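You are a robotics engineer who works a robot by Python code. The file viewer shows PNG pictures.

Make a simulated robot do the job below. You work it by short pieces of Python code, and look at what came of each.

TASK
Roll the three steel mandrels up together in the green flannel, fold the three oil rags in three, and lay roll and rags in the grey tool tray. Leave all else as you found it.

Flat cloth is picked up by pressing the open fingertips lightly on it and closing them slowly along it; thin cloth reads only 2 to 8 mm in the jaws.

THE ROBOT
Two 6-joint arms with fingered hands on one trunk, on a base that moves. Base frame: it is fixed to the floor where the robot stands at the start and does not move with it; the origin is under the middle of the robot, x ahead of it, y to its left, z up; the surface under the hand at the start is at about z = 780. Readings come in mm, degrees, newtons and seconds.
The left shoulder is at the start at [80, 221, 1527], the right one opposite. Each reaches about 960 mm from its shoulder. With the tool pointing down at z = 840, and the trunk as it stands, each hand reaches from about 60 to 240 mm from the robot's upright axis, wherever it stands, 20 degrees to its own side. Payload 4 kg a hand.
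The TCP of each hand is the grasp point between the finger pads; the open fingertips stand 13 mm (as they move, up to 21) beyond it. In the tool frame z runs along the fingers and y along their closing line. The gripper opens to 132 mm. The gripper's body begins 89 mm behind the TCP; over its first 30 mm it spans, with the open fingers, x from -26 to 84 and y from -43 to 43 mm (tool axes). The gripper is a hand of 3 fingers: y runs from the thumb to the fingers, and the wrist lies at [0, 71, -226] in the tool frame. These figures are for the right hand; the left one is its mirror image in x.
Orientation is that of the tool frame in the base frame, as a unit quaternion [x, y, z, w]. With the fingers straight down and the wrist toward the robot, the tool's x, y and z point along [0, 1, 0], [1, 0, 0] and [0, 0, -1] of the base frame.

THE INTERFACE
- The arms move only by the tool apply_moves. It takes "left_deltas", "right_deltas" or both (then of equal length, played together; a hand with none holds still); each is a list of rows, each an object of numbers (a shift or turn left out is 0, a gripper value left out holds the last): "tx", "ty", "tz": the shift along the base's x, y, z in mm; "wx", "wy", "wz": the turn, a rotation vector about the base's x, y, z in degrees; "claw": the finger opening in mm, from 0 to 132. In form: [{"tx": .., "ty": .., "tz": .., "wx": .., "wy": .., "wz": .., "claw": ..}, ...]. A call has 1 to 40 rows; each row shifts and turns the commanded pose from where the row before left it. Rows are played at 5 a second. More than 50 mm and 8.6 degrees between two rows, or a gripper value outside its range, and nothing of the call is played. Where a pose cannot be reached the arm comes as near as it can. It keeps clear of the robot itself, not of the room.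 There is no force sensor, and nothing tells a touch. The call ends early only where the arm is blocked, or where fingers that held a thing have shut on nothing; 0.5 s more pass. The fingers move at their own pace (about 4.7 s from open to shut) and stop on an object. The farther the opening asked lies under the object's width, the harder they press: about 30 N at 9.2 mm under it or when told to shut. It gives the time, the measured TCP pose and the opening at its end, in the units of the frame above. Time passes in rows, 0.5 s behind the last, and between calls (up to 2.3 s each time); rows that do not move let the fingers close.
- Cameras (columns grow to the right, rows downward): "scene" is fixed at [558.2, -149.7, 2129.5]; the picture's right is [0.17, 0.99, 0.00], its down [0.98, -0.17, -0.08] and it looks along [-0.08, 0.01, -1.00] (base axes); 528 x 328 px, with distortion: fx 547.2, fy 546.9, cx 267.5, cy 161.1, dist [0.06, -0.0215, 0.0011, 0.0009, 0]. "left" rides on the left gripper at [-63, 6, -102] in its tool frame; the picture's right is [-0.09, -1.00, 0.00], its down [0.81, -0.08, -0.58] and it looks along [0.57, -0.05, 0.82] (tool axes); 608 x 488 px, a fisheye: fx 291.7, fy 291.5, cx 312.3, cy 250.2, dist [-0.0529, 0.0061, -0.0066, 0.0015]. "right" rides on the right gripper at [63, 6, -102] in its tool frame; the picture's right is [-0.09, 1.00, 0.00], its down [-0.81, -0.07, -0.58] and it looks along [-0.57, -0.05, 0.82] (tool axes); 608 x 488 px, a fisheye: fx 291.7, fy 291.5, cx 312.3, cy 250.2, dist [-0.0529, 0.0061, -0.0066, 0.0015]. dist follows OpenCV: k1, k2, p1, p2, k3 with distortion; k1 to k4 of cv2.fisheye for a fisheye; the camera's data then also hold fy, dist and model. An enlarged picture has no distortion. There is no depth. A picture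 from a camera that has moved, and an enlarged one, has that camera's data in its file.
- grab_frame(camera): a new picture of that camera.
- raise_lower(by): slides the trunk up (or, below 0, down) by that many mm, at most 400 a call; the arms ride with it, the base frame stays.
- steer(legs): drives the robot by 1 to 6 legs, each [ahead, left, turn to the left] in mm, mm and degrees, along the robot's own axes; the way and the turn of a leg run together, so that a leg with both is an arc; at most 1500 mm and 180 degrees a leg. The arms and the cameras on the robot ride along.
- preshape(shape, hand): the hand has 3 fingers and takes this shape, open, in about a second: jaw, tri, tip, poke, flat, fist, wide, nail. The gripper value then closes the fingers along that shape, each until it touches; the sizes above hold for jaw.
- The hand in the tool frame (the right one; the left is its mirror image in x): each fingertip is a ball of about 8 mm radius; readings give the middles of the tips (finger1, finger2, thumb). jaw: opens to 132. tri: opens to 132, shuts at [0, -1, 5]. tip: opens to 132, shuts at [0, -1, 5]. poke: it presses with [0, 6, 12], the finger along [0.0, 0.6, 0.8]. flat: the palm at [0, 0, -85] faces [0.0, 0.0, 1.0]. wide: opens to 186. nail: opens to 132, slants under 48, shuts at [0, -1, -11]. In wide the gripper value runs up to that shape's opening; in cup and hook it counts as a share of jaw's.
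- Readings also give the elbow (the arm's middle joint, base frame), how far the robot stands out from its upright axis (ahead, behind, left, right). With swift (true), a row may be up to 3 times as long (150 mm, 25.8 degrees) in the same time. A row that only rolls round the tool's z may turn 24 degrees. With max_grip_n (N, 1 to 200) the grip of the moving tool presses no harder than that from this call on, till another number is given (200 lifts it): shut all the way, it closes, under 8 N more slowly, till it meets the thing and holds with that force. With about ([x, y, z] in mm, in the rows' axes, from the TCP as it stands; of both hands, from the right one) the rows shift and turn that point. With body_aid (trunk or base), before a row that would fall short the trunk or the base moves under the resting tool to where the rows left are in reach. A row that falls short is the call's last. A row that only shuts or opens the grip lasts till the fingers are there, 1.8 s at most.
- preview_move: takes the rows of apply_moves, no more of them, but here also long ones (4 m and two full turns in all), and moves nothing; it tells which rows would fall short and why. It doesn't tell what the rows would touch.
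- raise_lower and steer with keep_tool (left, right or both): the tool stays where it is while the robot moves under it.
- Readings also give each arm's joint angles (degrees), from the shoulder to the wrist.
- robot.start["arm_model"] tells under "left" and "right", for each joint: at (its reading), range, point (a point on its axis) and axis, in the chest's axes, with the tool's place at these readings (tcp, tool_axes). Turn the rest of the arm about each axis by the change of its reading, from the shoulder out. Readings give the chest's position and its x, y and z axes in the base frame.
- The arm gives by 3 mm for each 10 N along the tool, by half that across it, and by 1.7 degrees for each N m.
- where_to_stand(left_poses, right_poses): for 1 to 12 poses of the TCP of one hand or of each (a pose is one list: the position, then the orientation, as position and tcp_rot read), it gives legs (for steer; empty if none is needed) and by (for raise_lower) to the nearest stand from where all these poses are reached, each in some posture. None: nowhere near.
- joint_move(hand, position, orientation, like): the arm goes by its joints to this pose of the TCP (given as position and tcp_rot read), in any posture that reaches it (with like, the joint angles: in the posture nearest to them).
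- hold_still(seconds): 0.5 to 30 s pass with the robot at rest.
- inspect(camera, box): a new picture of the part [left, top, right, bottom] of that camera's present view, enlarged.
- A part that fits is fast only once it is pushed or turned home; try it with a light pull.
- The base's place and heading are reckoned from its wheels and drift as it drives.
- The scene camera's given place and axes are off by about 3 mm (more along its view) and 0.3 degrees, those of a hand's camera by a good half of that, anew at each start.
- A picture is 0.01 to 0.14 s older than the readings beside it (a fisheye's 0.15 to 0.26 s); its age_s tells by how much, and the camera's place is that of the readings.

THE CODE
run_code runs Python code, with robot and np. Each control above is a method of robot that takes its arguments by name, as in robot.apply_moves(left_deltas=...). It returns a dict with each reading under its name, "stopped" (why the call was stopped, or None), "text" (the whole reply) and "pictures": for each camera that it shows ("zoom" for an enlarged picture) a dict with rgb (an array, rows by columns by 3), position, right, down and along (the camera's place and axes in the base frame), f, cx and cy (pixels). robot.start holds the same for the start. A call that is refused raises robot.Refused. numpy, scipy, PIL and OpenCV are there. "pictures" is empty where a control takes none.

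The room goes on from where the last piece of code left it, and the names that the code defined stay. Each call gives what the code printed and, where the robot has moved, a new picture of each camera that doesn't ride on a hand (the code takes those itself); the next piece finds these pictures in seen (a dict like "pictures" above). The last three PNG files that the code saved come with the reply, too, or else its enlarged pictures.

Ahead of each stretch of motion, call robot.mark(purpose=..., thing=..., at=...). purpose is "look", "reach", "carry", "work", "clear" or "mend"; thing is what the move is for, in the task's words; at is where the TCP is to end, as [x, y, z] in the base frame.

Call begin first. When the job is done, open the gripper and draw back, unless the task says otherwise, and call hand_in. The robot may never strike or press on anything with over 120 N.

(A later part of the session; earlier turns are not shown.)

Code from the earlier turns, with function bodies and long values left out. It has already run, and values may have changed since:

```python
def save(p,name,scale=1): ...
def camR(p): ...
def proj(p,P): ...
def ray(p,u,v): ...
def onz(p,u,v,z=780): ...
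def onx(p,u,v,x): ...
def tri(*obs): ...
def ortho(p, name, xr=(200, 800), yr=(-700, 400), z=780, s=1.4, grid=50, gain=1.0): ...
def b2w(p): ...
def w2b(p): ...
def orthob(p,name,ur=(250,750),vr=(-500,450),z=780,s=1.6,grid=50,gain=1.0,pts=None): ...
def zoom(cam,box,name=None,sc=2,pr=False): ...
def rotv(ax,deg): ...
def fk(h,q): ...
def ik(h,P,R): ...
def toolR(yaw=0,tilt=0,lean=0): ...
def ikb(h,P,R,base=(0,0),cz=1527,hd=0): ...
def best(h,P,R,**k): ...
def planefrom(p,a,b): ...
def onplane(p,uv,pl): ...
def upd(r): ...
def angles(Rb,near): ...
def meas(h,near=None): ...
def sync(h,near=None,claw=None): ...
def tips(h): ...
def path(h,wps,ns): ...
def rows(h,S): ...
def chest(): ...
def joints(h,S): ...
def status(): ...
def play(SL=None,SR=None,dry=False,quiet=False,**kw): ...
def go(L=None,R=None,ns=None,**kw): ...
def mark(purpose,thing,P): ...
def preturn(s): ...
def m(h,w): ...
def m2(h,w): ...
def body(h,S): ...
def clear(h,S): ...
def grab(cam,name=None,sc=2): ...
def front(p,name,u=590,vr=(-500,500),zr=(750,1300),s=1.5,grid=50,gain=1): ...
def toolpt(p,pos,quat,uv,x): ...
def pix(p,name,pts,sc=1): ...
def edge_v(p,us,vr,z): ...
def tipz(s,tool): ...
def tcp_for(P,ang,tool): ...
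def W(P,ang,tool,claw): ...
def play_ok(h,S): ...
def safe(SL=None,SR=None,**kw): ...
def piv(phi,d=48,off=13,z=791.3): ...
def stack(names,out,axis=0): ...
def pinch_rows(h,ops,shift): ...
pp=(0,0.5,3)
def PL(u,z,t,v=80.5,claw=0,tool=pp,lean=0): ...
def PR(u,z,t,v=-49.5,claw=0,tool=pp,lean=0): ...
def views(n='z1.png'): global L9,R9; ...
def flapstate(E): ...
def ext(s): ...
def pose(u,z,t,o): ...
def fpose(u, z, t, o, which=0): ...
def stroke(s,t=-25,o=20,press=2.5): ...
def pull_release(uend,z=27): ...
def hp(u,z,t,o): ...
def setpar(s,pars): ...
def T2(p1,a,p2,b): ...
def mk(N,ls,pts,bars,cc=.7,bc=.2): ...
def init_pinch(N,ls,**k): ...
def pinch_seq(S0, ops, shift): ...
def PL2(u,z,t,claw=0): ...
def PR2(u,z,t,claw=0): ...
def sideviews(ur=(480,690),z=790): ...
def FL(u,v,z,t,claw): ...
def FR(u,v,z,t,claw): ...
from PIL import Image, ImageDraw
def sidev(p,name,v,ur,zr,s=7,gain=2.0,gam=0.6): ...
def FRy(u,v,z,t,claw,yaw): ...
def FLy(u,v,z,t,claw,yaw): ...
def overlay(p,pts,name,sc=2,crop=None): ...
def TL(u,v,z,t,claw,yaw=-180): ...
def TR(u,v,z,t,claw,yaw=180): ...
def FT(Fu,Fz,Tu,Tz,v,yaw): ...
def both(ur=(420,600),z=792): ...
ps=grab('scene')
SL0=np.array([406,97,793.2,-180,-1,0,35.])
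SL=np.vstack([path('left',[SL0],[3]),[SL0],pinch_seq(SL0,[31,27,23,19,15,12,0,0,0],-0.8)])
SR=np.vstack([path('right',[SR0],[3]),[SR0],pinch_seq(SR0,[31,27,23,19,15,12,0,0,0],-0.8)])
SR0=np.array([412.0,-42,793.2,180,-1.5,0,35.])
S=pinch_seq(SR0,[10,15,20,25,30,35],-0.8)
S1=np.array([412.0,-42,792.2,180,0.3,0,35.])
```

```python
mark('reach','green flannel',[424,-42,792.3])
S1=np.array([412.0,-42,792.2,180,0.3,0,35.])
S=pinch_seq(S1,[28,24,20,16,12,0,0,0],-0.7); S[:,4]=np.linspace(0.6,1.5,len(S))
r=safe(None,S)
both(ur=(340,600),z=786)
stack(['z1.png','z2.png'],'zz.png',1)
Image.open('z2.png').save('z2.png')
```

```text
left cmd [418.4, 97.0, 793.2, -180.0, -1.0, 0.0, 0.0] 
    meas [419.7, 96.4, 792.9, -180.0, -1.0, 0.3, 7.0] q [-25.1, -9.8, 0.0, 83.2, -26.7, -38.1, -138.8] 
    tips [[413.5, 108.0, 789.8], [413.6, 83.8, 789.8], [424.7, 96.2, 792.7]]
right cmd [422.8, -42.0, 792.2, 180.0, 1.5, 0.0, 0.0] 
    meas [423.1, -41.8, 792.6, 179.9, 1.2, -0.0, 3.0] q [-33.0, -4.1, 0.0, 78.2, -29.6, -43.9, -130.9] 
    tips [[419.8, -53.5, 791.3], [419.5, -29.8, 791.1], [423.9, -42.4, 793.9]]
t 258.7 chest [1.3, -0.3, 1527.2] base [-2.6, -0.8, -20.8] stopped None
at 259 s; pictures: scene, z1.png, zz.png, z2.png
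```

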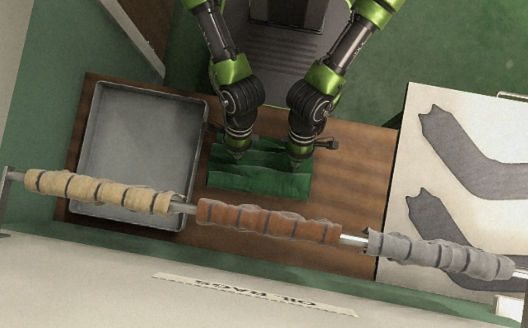

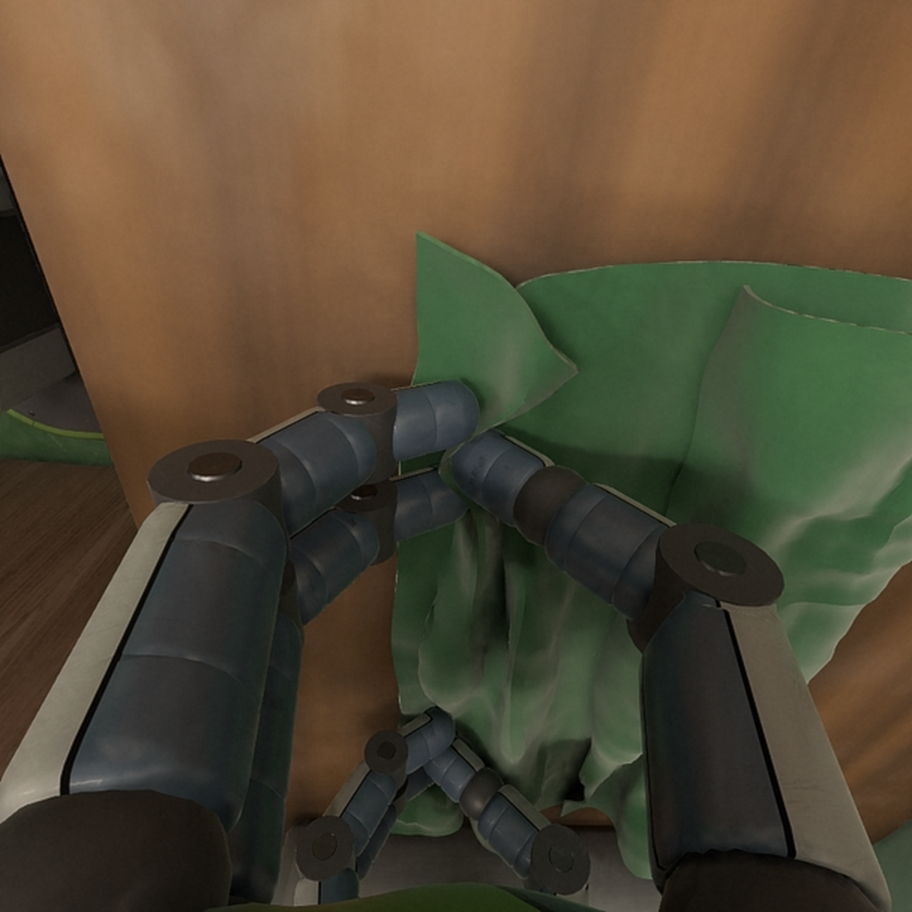

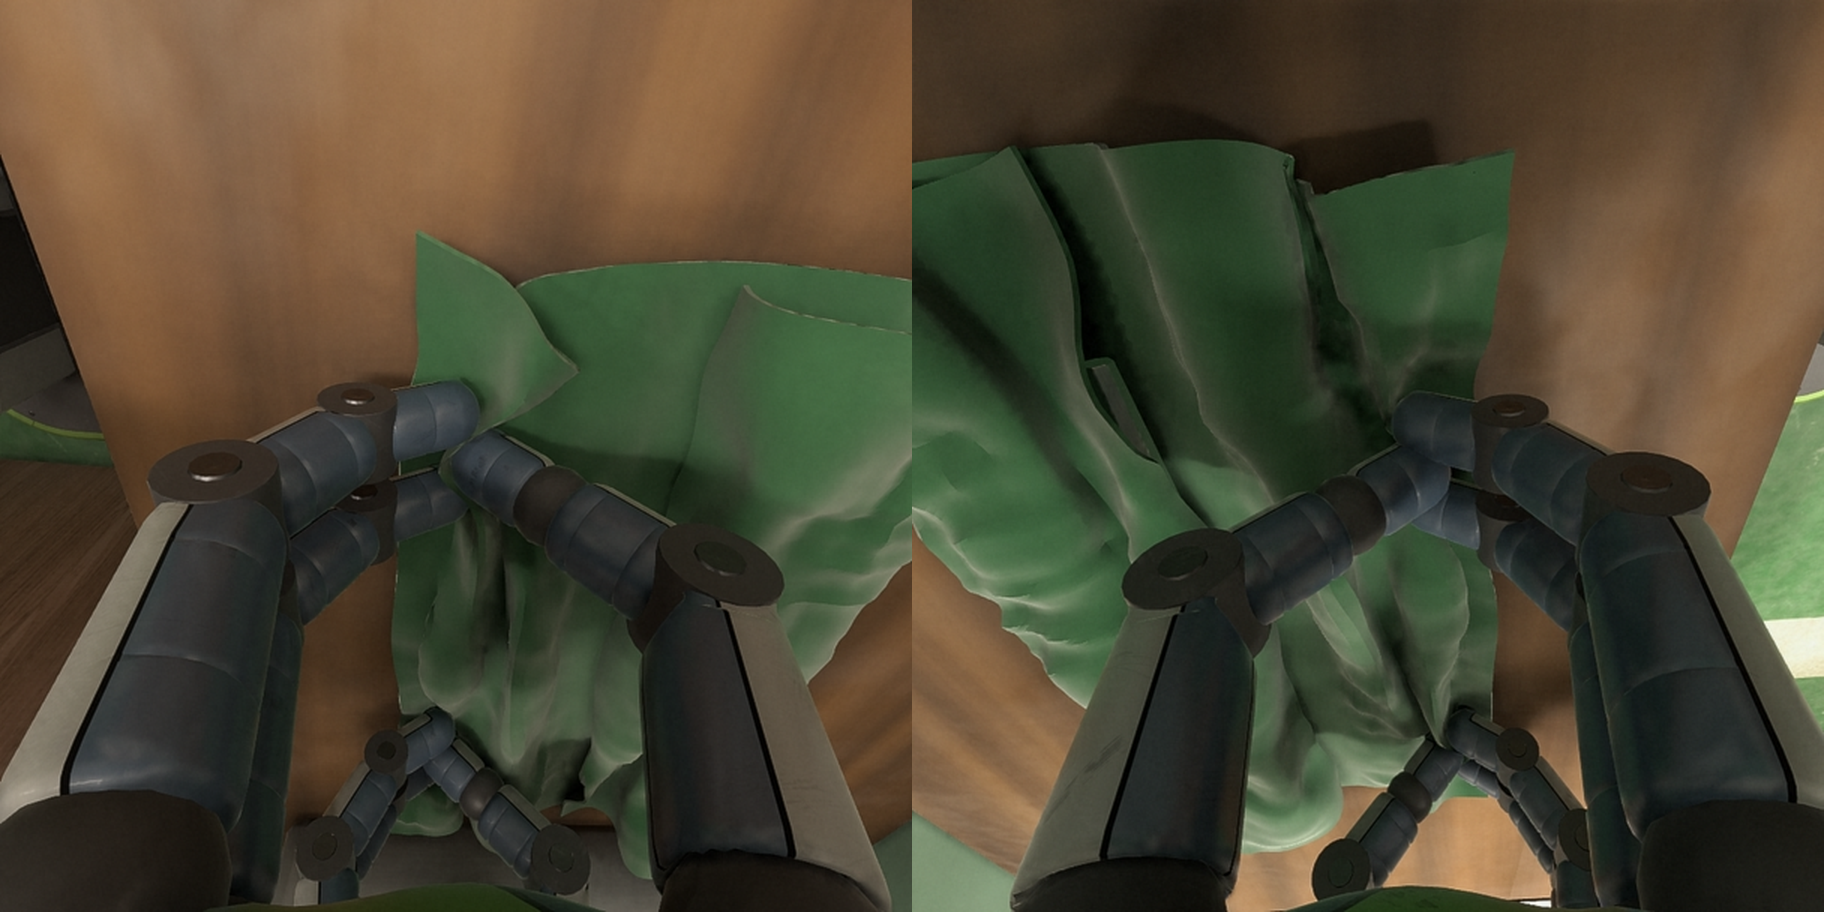

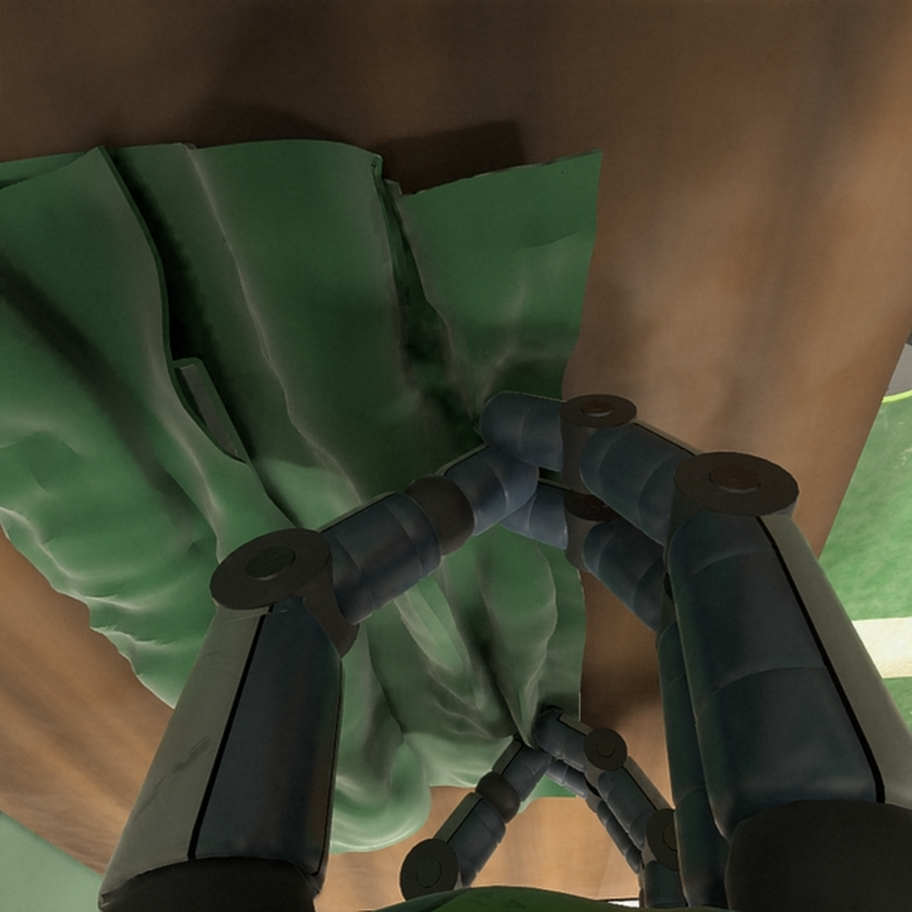

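```python
Za=zoom('right',[270,190,390,310],'z1.png',1.5); Zb=zoom('left',[250,310,350,410],'z2.png',1.5)
def bright(n,g=2.0,gam=0.7):
    im=np.array(Image.open(n).convert('RGB')).astype(float); Image.fromarray(np.clip(255*(im/255*g)**gam,0,255).astype(np.uint8)).save(n)
bright('z1.png'); bright('z2.png',1.5)
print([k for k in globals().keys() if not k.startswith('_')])
```

```text
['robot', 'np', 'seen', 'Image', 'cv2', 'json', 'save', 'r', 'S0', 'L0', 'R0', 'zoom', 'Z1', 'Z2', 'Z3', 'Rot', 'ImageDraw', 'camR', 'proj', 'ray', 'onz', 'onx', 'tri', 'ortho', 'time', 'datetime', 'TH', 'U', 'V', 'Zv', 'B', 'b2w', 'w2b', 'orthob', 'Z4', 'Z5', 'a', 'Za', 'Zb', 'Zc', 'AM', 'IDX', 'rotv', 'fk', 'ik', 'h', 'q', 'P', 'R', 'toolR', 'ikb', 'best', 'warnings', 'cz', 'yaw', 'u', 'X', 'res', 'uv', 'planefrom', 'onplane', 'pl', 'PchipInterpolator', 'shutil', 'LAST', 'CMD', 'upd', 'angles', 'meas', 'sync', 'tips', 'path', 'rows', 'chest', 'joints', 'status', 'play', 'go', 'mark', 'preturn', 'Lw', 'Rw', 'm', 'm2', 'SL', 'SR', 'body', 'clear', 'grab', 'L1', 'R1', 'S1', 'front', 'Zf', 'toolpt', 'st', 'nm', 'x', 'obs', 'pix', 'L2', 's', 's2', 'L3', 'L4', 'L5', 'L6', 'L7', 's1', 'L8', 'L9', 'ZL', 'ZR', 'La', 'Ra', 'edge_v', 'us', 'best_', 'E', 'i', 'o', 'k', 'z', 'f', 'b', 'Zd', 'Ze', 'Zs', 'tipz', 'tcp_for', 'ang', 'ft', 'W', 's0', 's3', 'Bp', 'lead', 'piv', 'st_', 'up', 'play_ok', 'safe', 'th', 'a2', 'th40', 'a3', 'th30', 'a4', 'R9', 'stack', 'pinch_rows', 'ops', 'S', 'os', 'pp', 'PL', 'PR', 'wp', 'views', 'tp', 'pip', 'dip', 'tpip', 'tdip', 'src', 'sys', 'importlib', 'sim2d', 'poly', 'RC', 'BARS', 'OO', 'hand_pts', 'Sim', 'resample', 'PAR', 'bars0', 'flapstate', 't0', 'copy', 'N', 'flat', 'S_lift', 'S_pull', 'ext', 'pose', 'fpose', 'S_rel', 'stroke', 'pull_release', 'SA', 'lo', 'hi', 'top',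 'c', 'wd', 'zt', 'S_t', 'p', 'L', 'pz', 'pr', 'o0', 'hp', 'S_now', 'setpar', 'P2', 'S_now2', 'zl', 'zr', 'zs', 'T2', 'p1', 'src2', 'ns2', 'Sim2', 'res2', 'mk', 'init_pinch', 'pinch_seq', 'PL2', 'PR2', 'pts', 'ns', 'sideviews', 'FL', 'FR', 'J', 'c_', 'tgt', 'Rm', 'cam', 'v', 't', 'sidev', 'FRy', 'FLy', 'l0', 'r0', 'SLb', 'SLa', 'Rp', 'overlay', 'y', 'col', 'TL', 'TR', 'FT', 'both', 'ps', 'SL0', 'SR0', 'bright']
at 259 s; pictures: z1.png, z2.png
```

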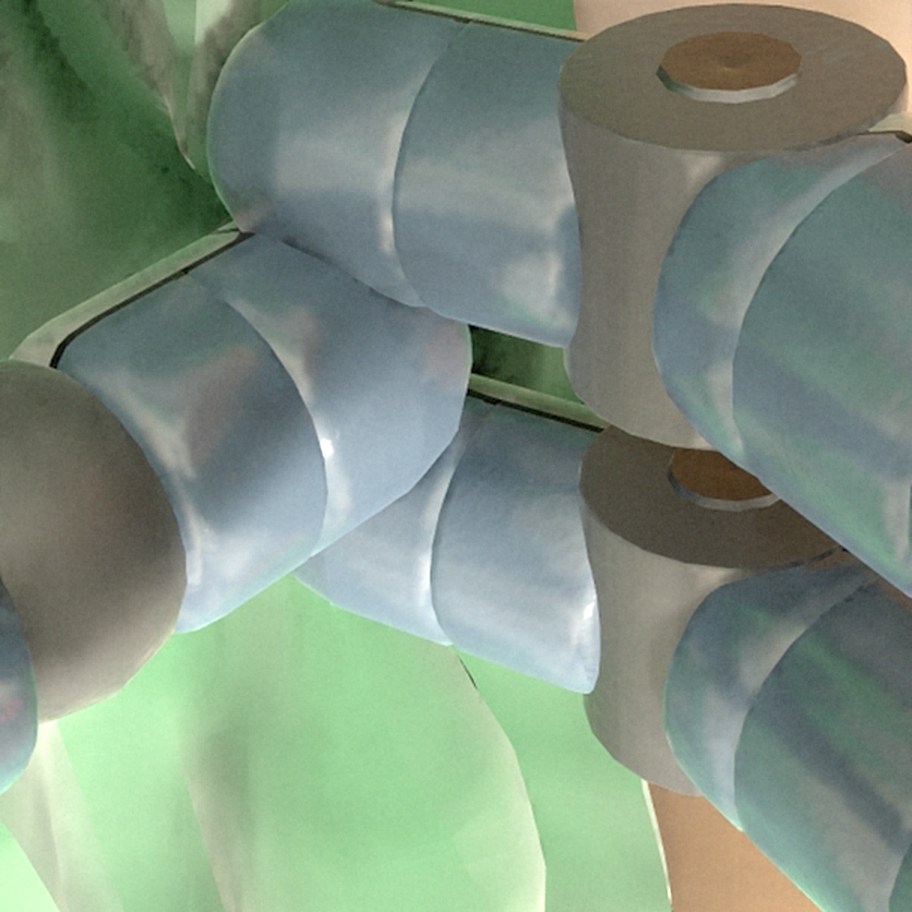

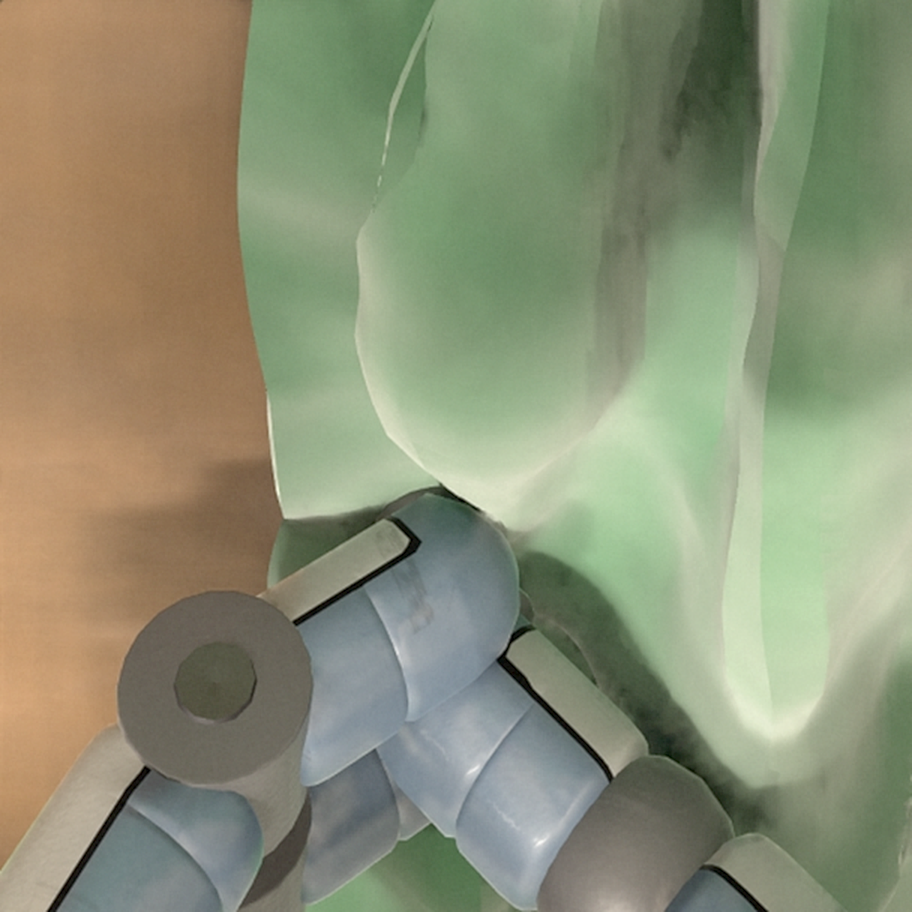

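```python
mark('mend','green flannel',[441,-42,793])
seq=[]
for o in [10,15,20,25,30,35]:
    Tu=435; seq.append(FT(Tu-o-16.5+ (2 if o>=30 else 0),788.3,Tu+(2 if o>=30 else 0),790.3,-42,180))
for o in [40,45,50,55,60,64]:
    seq.append(FT(385.5,788.3,385.5+o+16.5,792.5,-42,180))
seq.append(FT(385.5,788.3,466,790.3,-42,180))
for Fu in [390.5,395.5,400.5,405.5,410.5,415.5]:
    seq.append(FT(Fu,788.2,466,790.3,-42,180))
seq=np.array(seq); print(np.round(seq,1))
r=safe(None,seq)
both(ur=(340,600),z=786)
stack(['z1.png','z2.png'],'zz.png',1)
Image.open('o.png').save('o.png'); Image.open('zz.png').save('zz.png')
```

```text
[[ 4.213e+02 -4.200e+01  7.938e+02  1.800e+02 -2.200e+00  0.000e+00
   1.010e+01]
 [ 4.189e+02 -4.200e+01  7.938e+02  1.800e+02 -1.800e+00  0.000e+00
   1.510e+01]
 [ 4.164e+02 -4.200e+01  7.938e+02  1.800e+02 -1.600e+00  0.000e+00
   2.010e+01]
 [ 4.139e+02 -4.200e+01  7.938e+02  1.800e+02 -1.400e+00  0.000e+00
   2.500e+01]
 [ 4.134e+02 -4.200e+01  7.938e+02  1.800e+02 -1.200e+00  0.000e+00
   3.000e+01]
 [ 4.109e+02 -4.200e+01  7.938e+02  1.800e+02 -1.100e+00  0.000e+00
   3.500e+01]
 [ 4.133e+02 -4.200e+01  7.949e+02  1.800e+02 -3.200e+00  0.000e+00
   4.020e+01]
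 [ 4.158e+02 -4.200e+01  7.949e+02  1.800e+02 -3.000e+00  0.000e+00
   4.510e+01]
 [ 4.183e+02 -4.200e+01  7.949e+02  1.800e+02 -2.800e+00  0.000e+00
   5.010e+01]
 [ 4.208e+02 -4.200e+01  7.949e+02  1.800e+02 -2.600e+00  0.000e+00
   5.510e+01]
 [ 4.233e+02 -4.200e+01  7.949e+02  1.800e+02 -2.400e+00  0.000e+00
   6.010e+01]
 [ 4.253e+02 -4.200e+01  7.949e+02  1.800e+02 -2.300e+00  0.000e+00
   6.410e+01]
 [ 4.254e+02 -4.200e+01  7.938e+02  1.800e+02 -7.000e-01  0.000e+00
   6.400e+01]
 [ 4.279e+02 -4.200e+01  7.937e+02  1.800e+02 -8.000e-01  0.000e+00
   5.900e+01]
 [ 4.304e+02 -4.200e+01  7.937e+02  1.800e+02 -9.000e-01  0.000e+00
   5.400e+01]
 [ 4.329e+02 -4.200e+01  7.937e+02  1.800e+02 -1.000e+00  0.000e+00
   4.900e+01]
 [ 4.354e+02 -4.200e+01  7.937e+02  1.800e+02 -1.000e+00  0.000e+00
   4.400e+01]
 [ 4.379e+02 -4.200e+01  7.937e+02  1.800e+02 -1.100e+00  0.000e+00
   3.900e+01]
 [ 4.404e+02 -4.200e+01  7.937e+02  1.800e+02 -1.200e+00  0.000e+00
   3.400e+01]]
left cmd [418.4, 97.0, 793.2, -180.0, -1.0, 0.0, 0.0] 
    meas [419.7, 96.4, 793.0, -180.0, -1.0, 0.3, 7.0] q [-25.1, -9.8, 0.0, 83.3, -26.7, -38.1, -138.8] 
    tips [[413.5, 108.1, 789.9], [413.6, 83.9, 789.9], [424.7, 96.2, 792.8]]
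right cmd [440.4, -42.0, 793.7, 180.0, -1.2, 0.0, 34.0] 
    meas [439.8, -42.3, 793.1, 179.8, -1.1, 0.1, 18.9] q [-32.3, -3.0, 0.0, 76.6, -32.0, -41.9, -129.5] 
    tips [[427.7, -54.2, 790.6], [426.4, -30.1, 790.5], [446.6, -42.1, 794.2]]
t 263.1 chest [1.9, -0.5, 1527.2] base [-2.5, -0.8, -20.8] stopped None
at 264 s; pictures: scene, z2.png, o.png, zz.png
```

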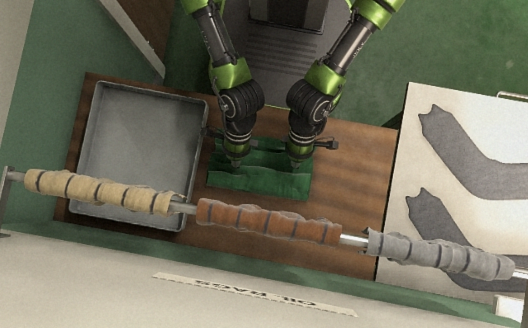

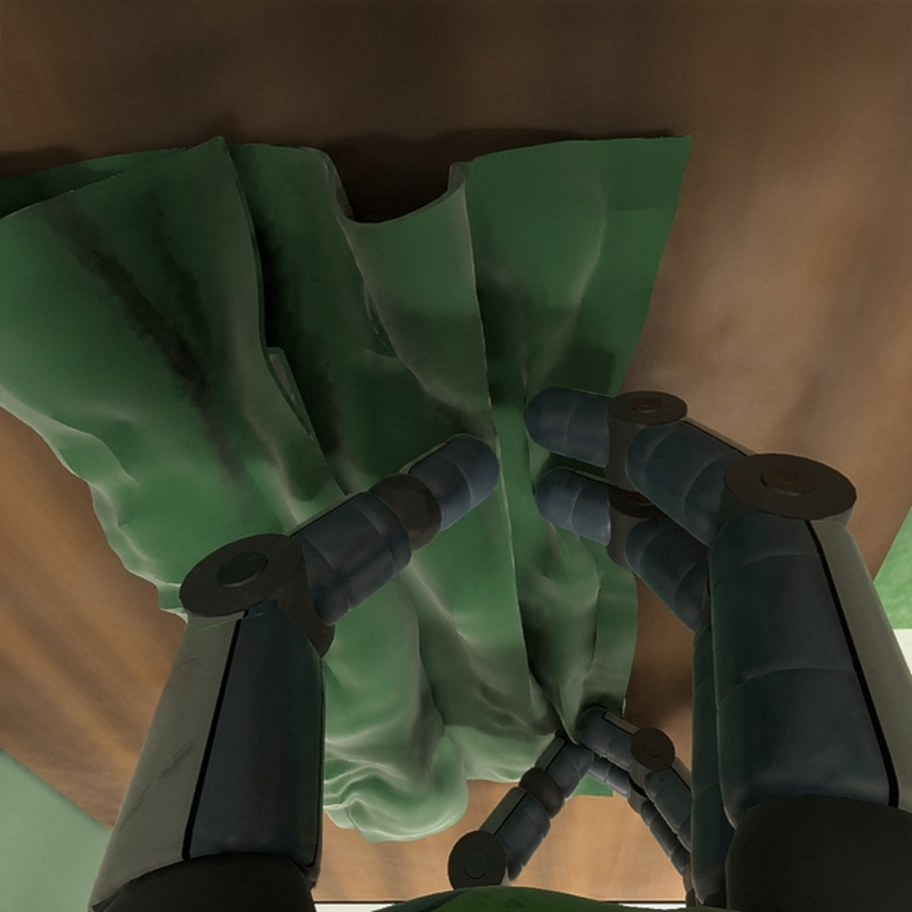

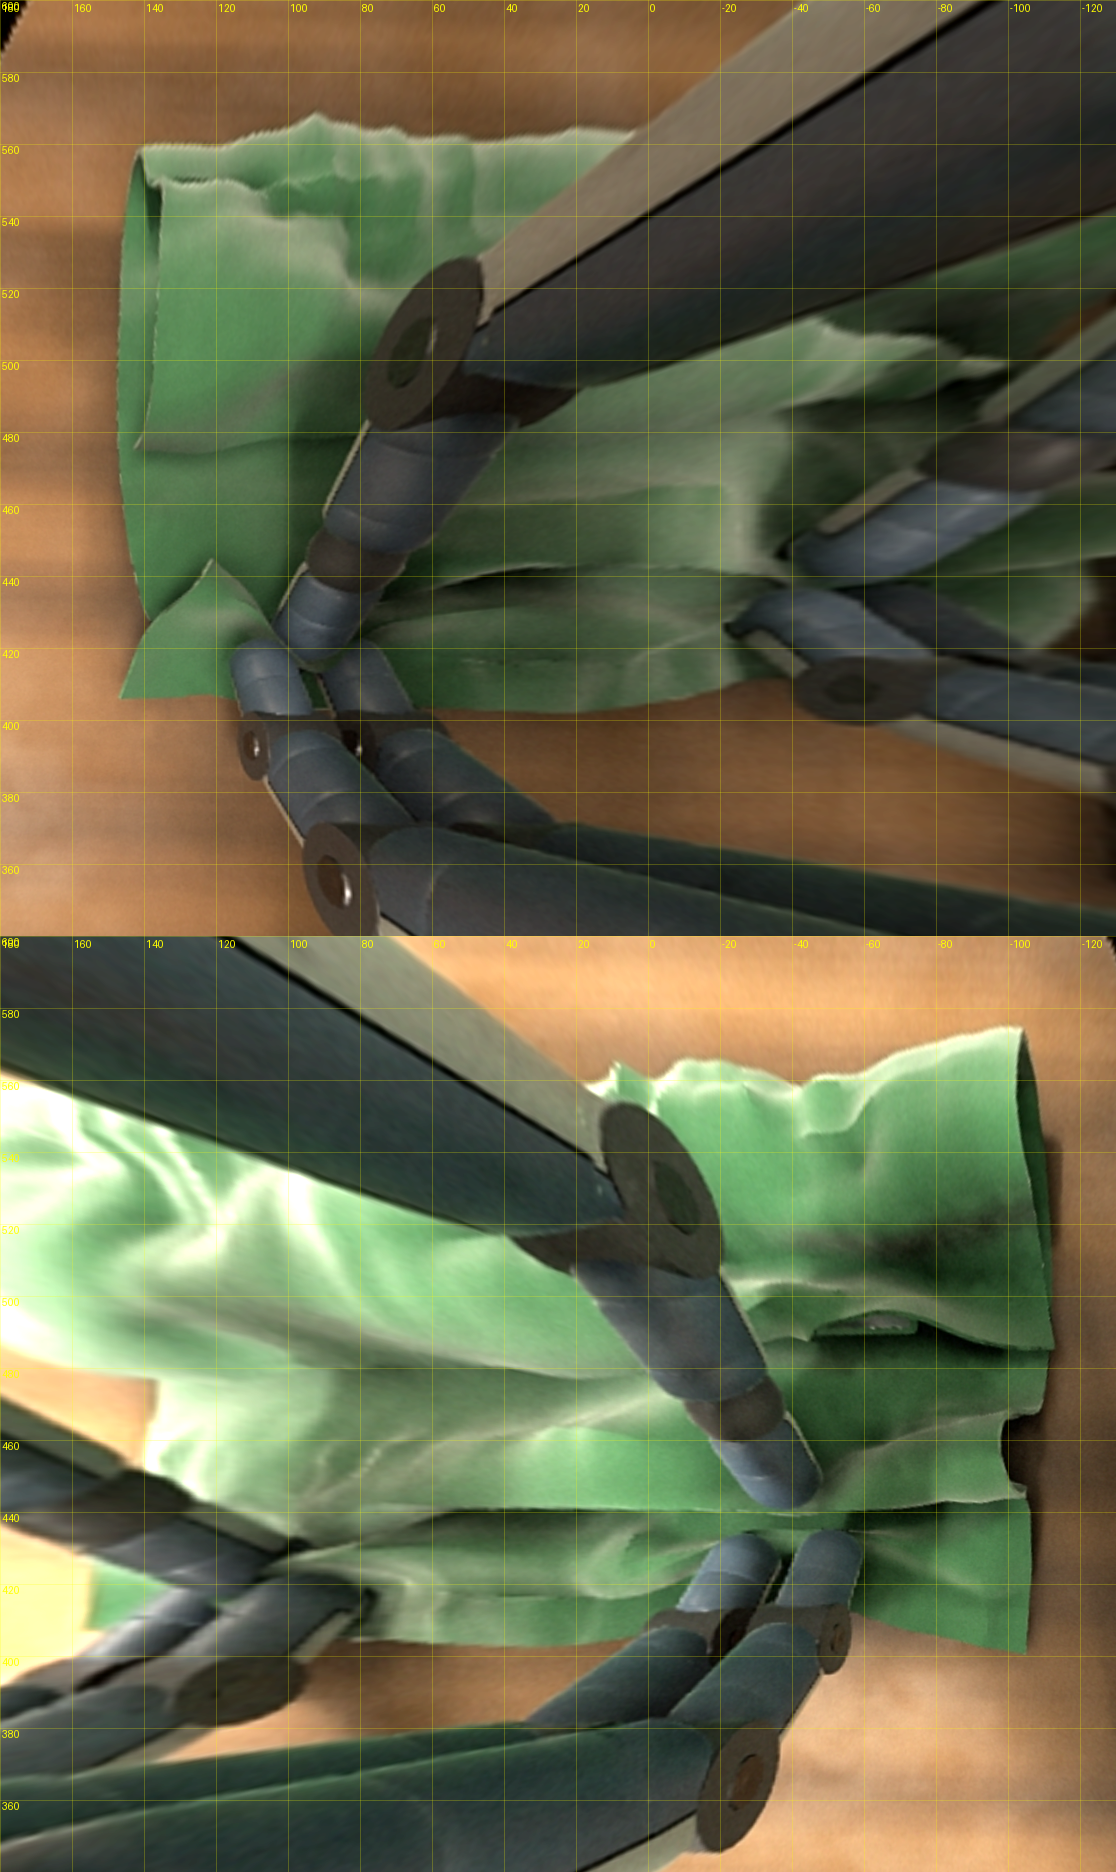

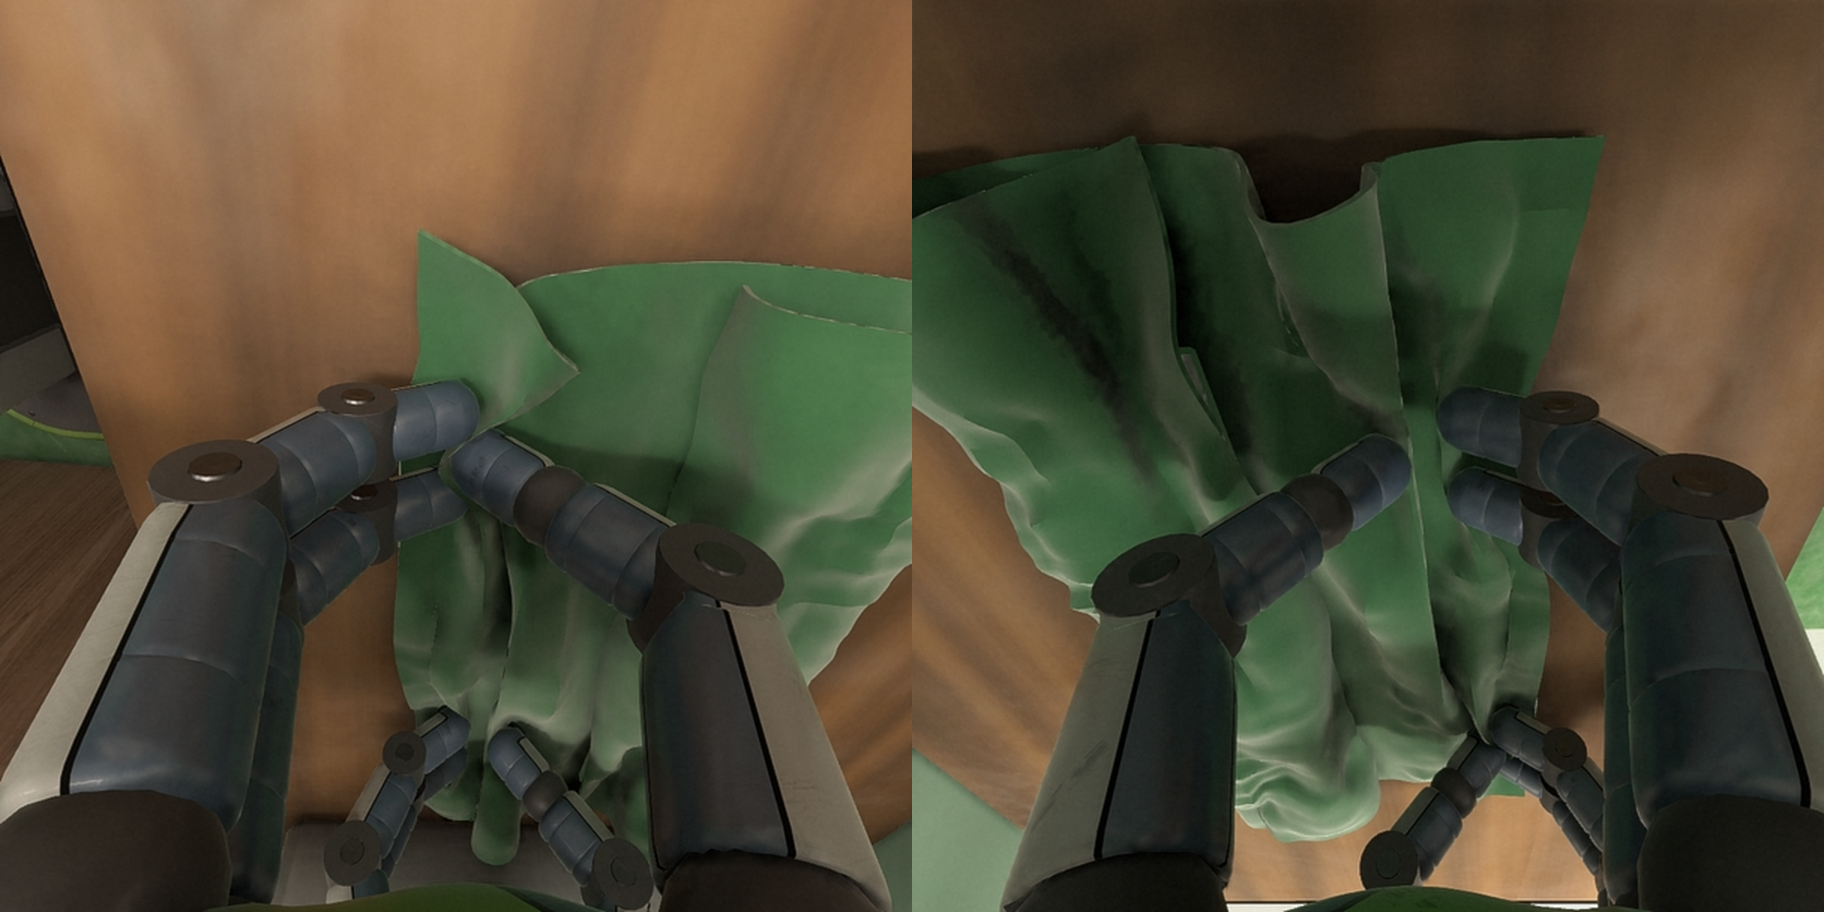

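```python
mark('reach','green flannel',[431,-42,792.4])
S=np.array([[438.5,-42,792.6,180,0.5,0,14],[435.5,-42,792.4,180,1,0,0],[433,-42,792.4,180,1,0,0],[431.5,-42,792.4,180,1,0,0],[431,-42,792.4,180,1,0,0]])
r=safe(None,S)
views(); Image.open('z2.png').save('z2.png')
```

```text
left cmd [418.4, 97.0, 793.2, -180.0, -1.0, 0.0, 0.0] 
    meas [419.8, 96.5, 792.8, -180.0, -1.0, 0.3, 7.0] q [-25.1, -9.8, 0.0, 83.3, -26.7, -38.1, -138.8] 
    tips [[413.5, 108.2, 789.7], [413.7, 84.0, 789.7], [424.8, 96.3, 792.6]]
right cmd [431.0, -42.0, 792.4, 180.0, 1.0, 0.0, 0.0] 
    meas [431.7, -42.0, 792.3, 179.8, 0.8, -0.1, 8.1] q [-32.4, -3.3, 0.0, 77.2, -29.7, -43.2, -131.2] 
    tips [[422.6, -54.0, 790.6], [424.5, -30.7, 790.0], [431.7, -41.9, 794.7]]
t 265.2 chest [2.1, -0.5, 1527.2] base [-2.6, -0.8, -20.8] stopped None
at 265 s; pictures: scene, z1.png, z2.png
```

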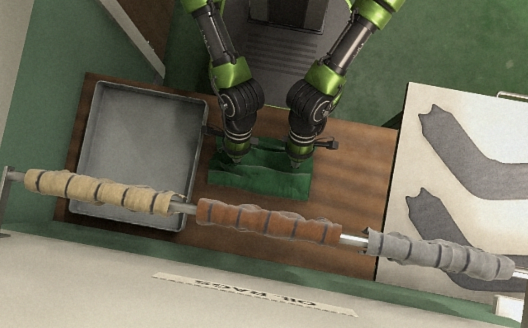

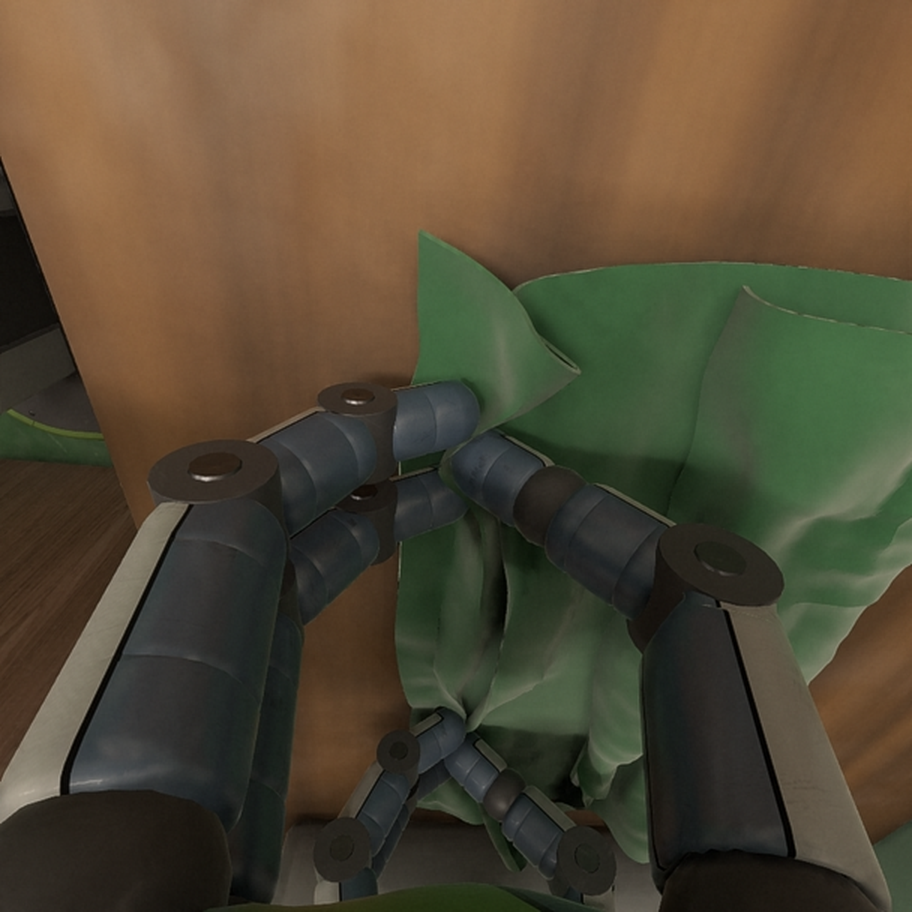

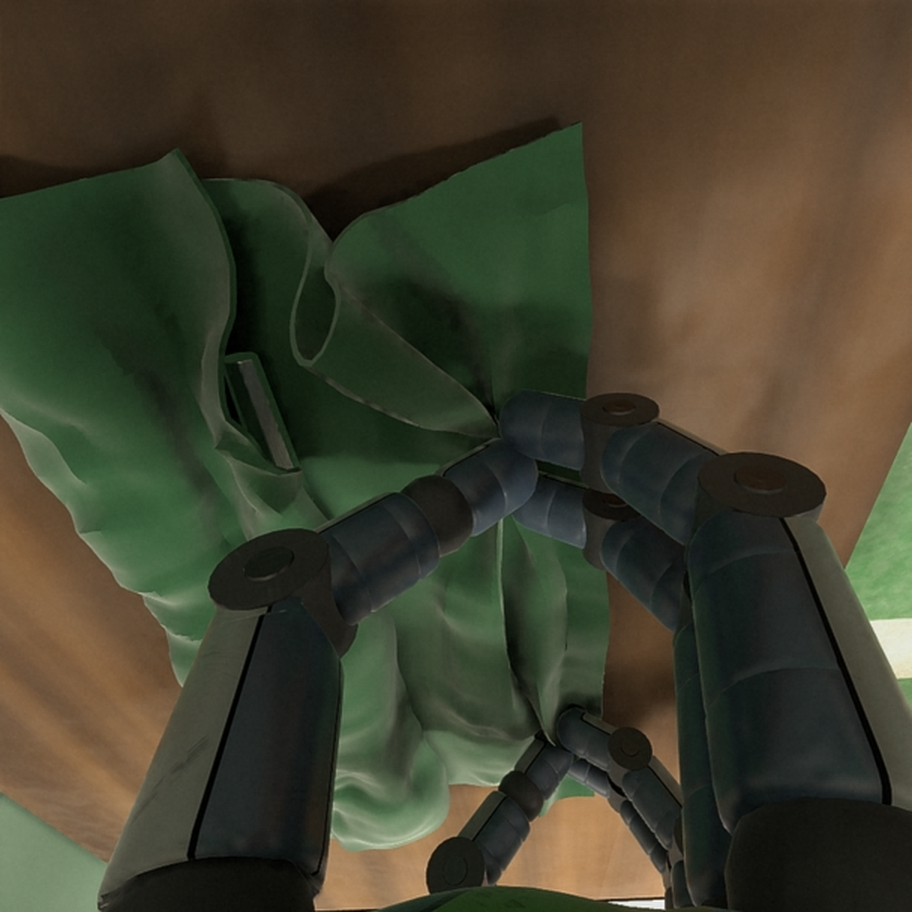

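```python
both(ur=(340,600),z=786)
Za=zoom('right',[270,190,390,310],'z1.png',1.5); bright('z1.png')
ps=grab('scene'); Zs=zoom('scene',[195,115,335,215]); orthob(Zs,'s.png',ur=(380,600),vr=(-140,180),z=790,s=3.6,grid=20,gain=1.6)
Image.open('o.png').save('o.png'); Image.open('z1.png').save('z1.png')
print(pp)
```

```text
(0, 0.5, 3)
at 265 s; pictures: s.png, o.png, z1.png
```

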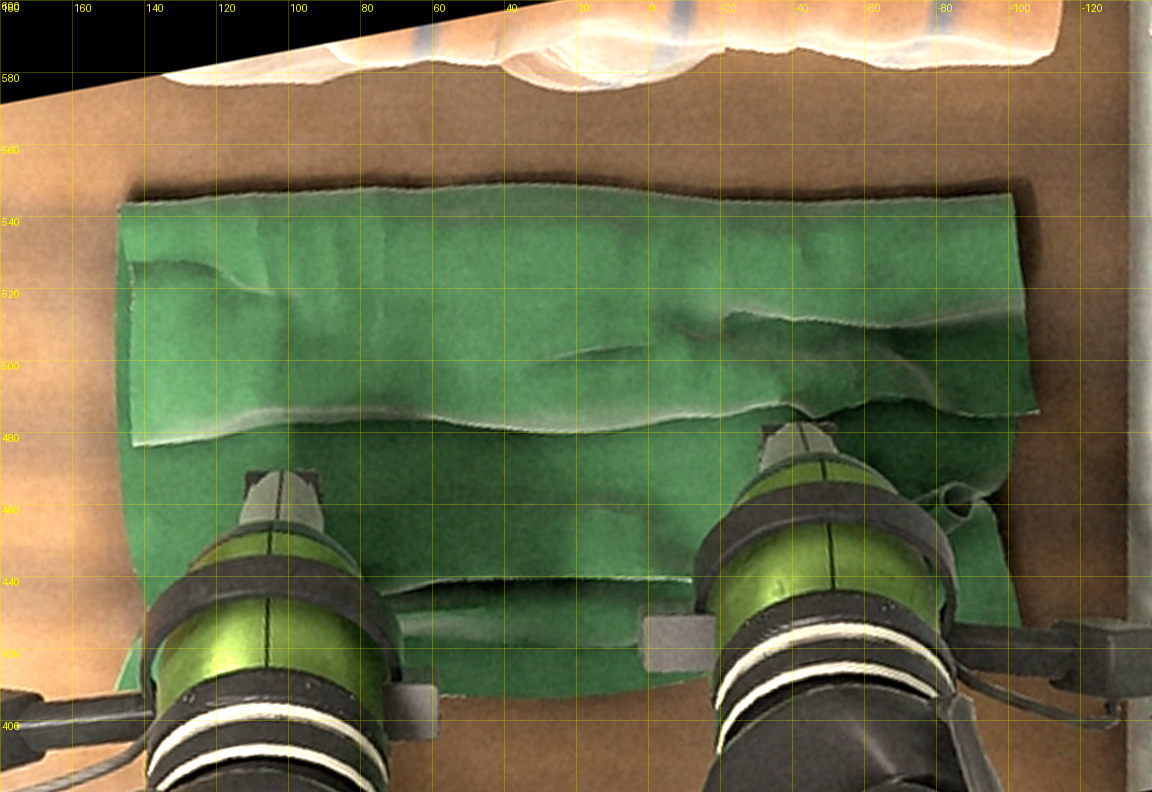

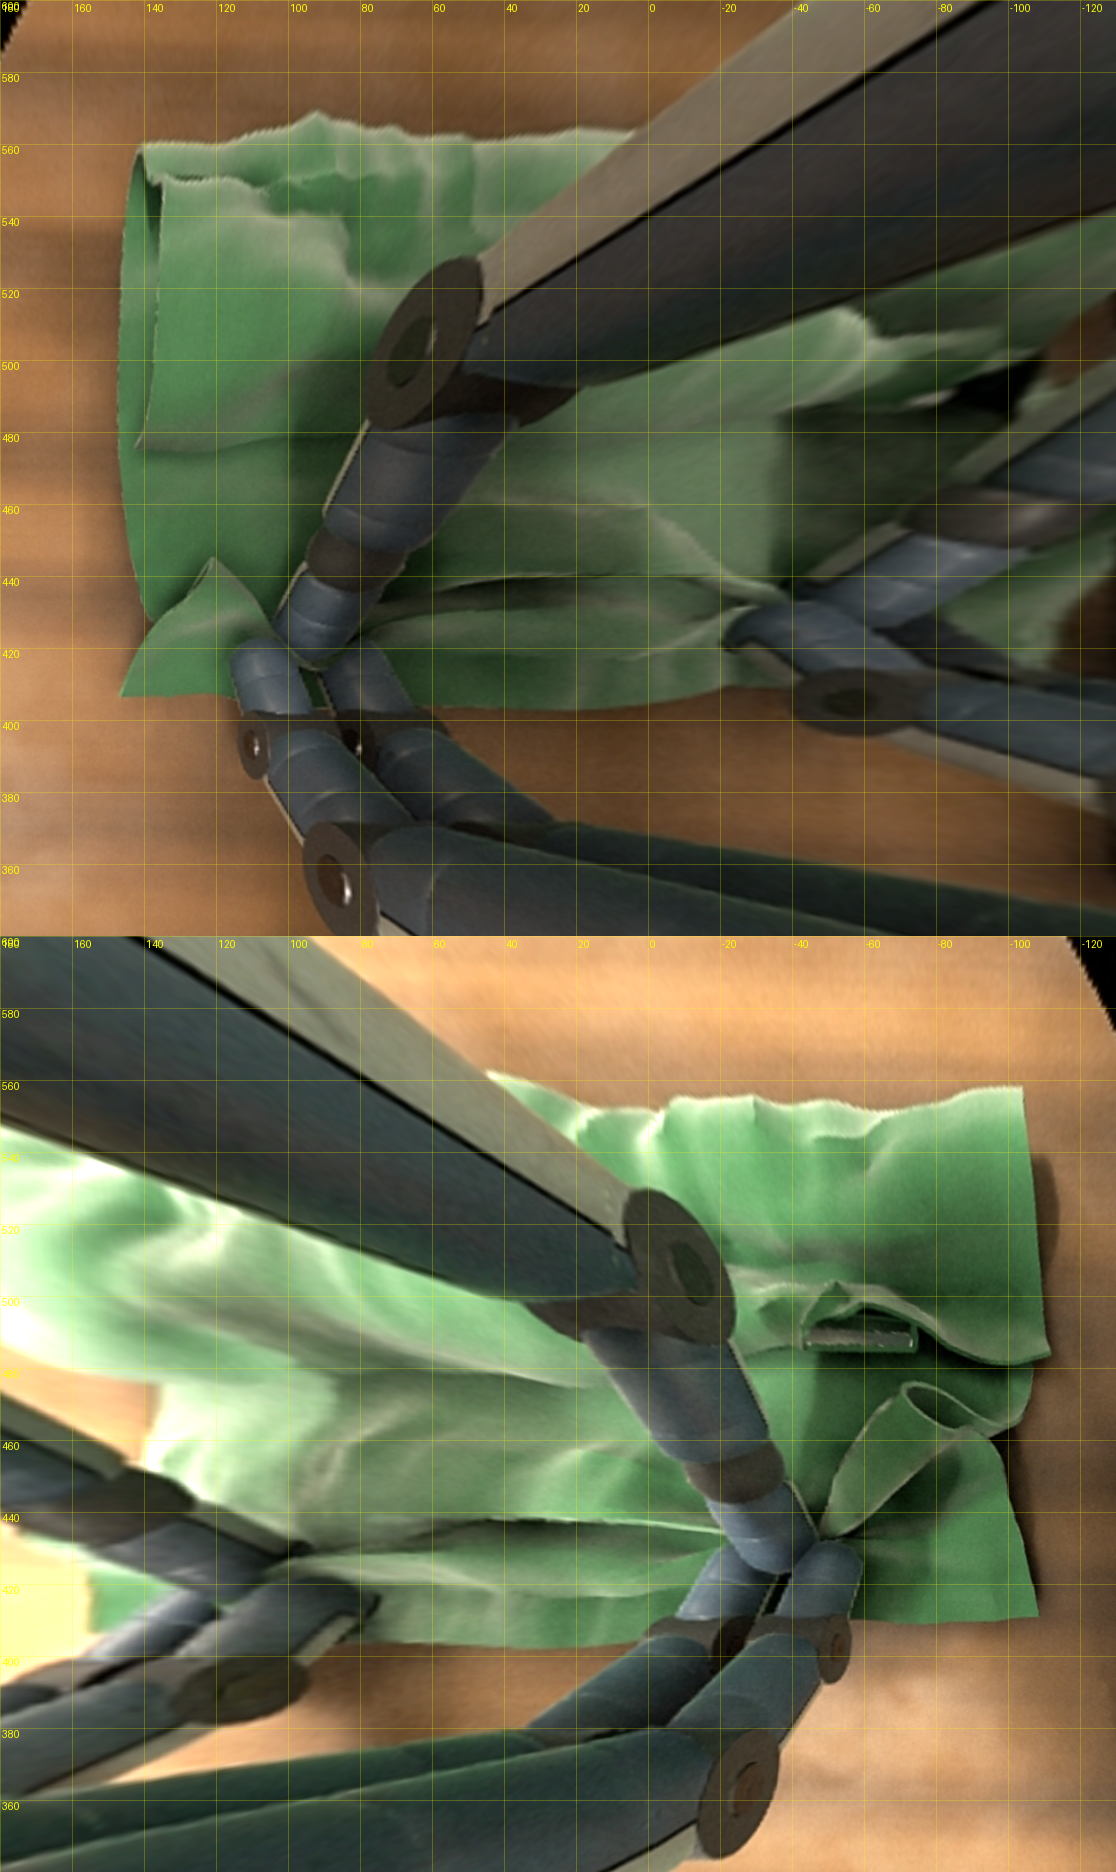

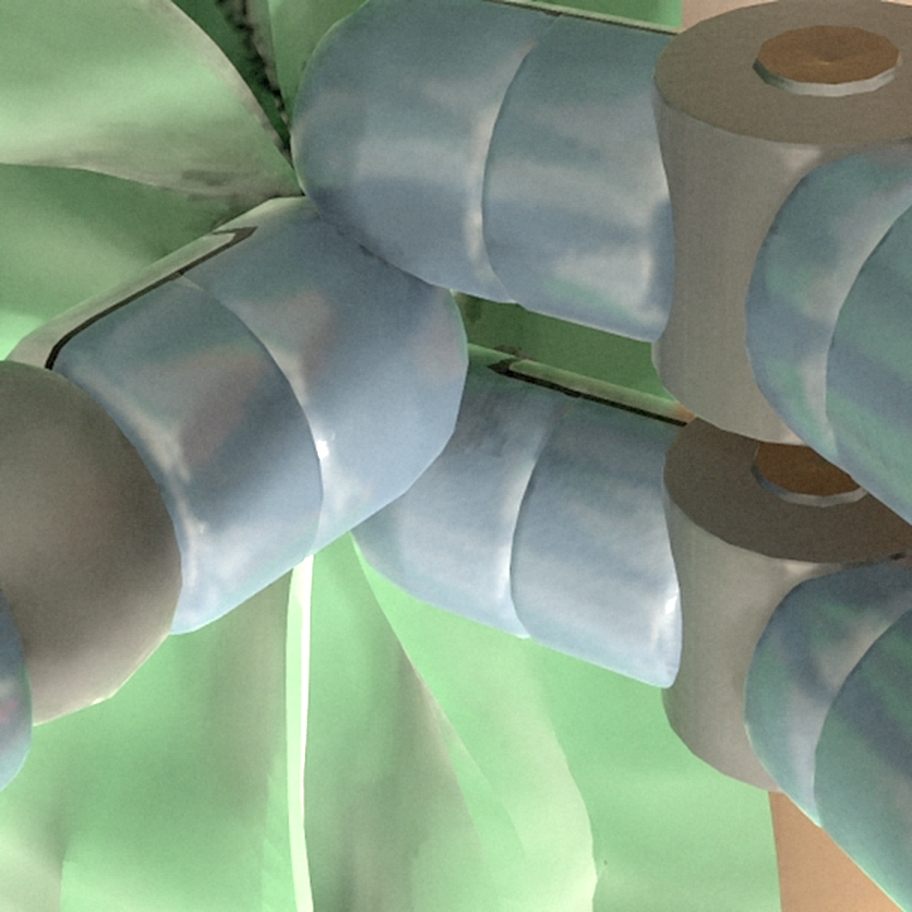

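```python
mark('work','green flannel',[450,97,838])
def PPL(u,z,t=0,v=97,claw=0): return W([u,v,z],(-180,t,0),pp,claw)
def PPR(u,z,t=0,v=-42,claw=0): return W([u,v,z],(180,t,0),pp,claw)
print(np.round(PPL(418,790.2,-1),1),np.round(PPR(430.5,789.4,1),1))
angs=np.radians([12,20,30,40,50])
SL=path('left',[PPL(487-69*np.cos(a),783+69*np.sin(a),-1) for a in angs],[2,1,1,1,2])
SR=path('right',[PPR(487-58*np.cos(a),783+58*np.sin(a),0) for a in angs],[2,1,1,1,2])
r=safe(SL,SR,max_grip_n=30)
views(); stack(['z1.png','z2.png'],'zz.png',1)
```

```text
[ 418.4   97.   793.2 -180.    -1.     0.     0. ] [431.1 -42.  792.4 180.    1.    0.    0. ]
left cmd [443.1, 97.0, 838.9, -180.0, -1.0, 0.0, 0.0] 
    meas [444.9, 96.3, 838.5, -180.0, -1.1, 0.2, 6.5] q [-23.2, -8.7, 0.0, 90.3, -21.4, -44.8, -146.4] 
    tips [[438.7, 108.0, 835.4], [440.5, 84.8, 834.9], [449.9, 96.1, 838.3]]
right cmd [450.2, -42.0, 830.4, 180.0, 0.0, 0.0, 0.0] 
    meas [450.3, -42.2, 829.8, 179.8, 0.1, -0.3, 5.4] q [-30.9, -3.3, 0.0, 83.6, -26.4, -47.7, -136.7] 
    tips [[445.3, -54.2, 827.7], [442.3, -29.4, 826.9], [448.1, -42.1, 831.7]]
t 267.1 chest [2.3, -0.6, 1527.2] base [-2.6, -0.8, -20.8] stopped None
at 267 s; pictures: scene, z1.png, z2.png, zz.png
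```

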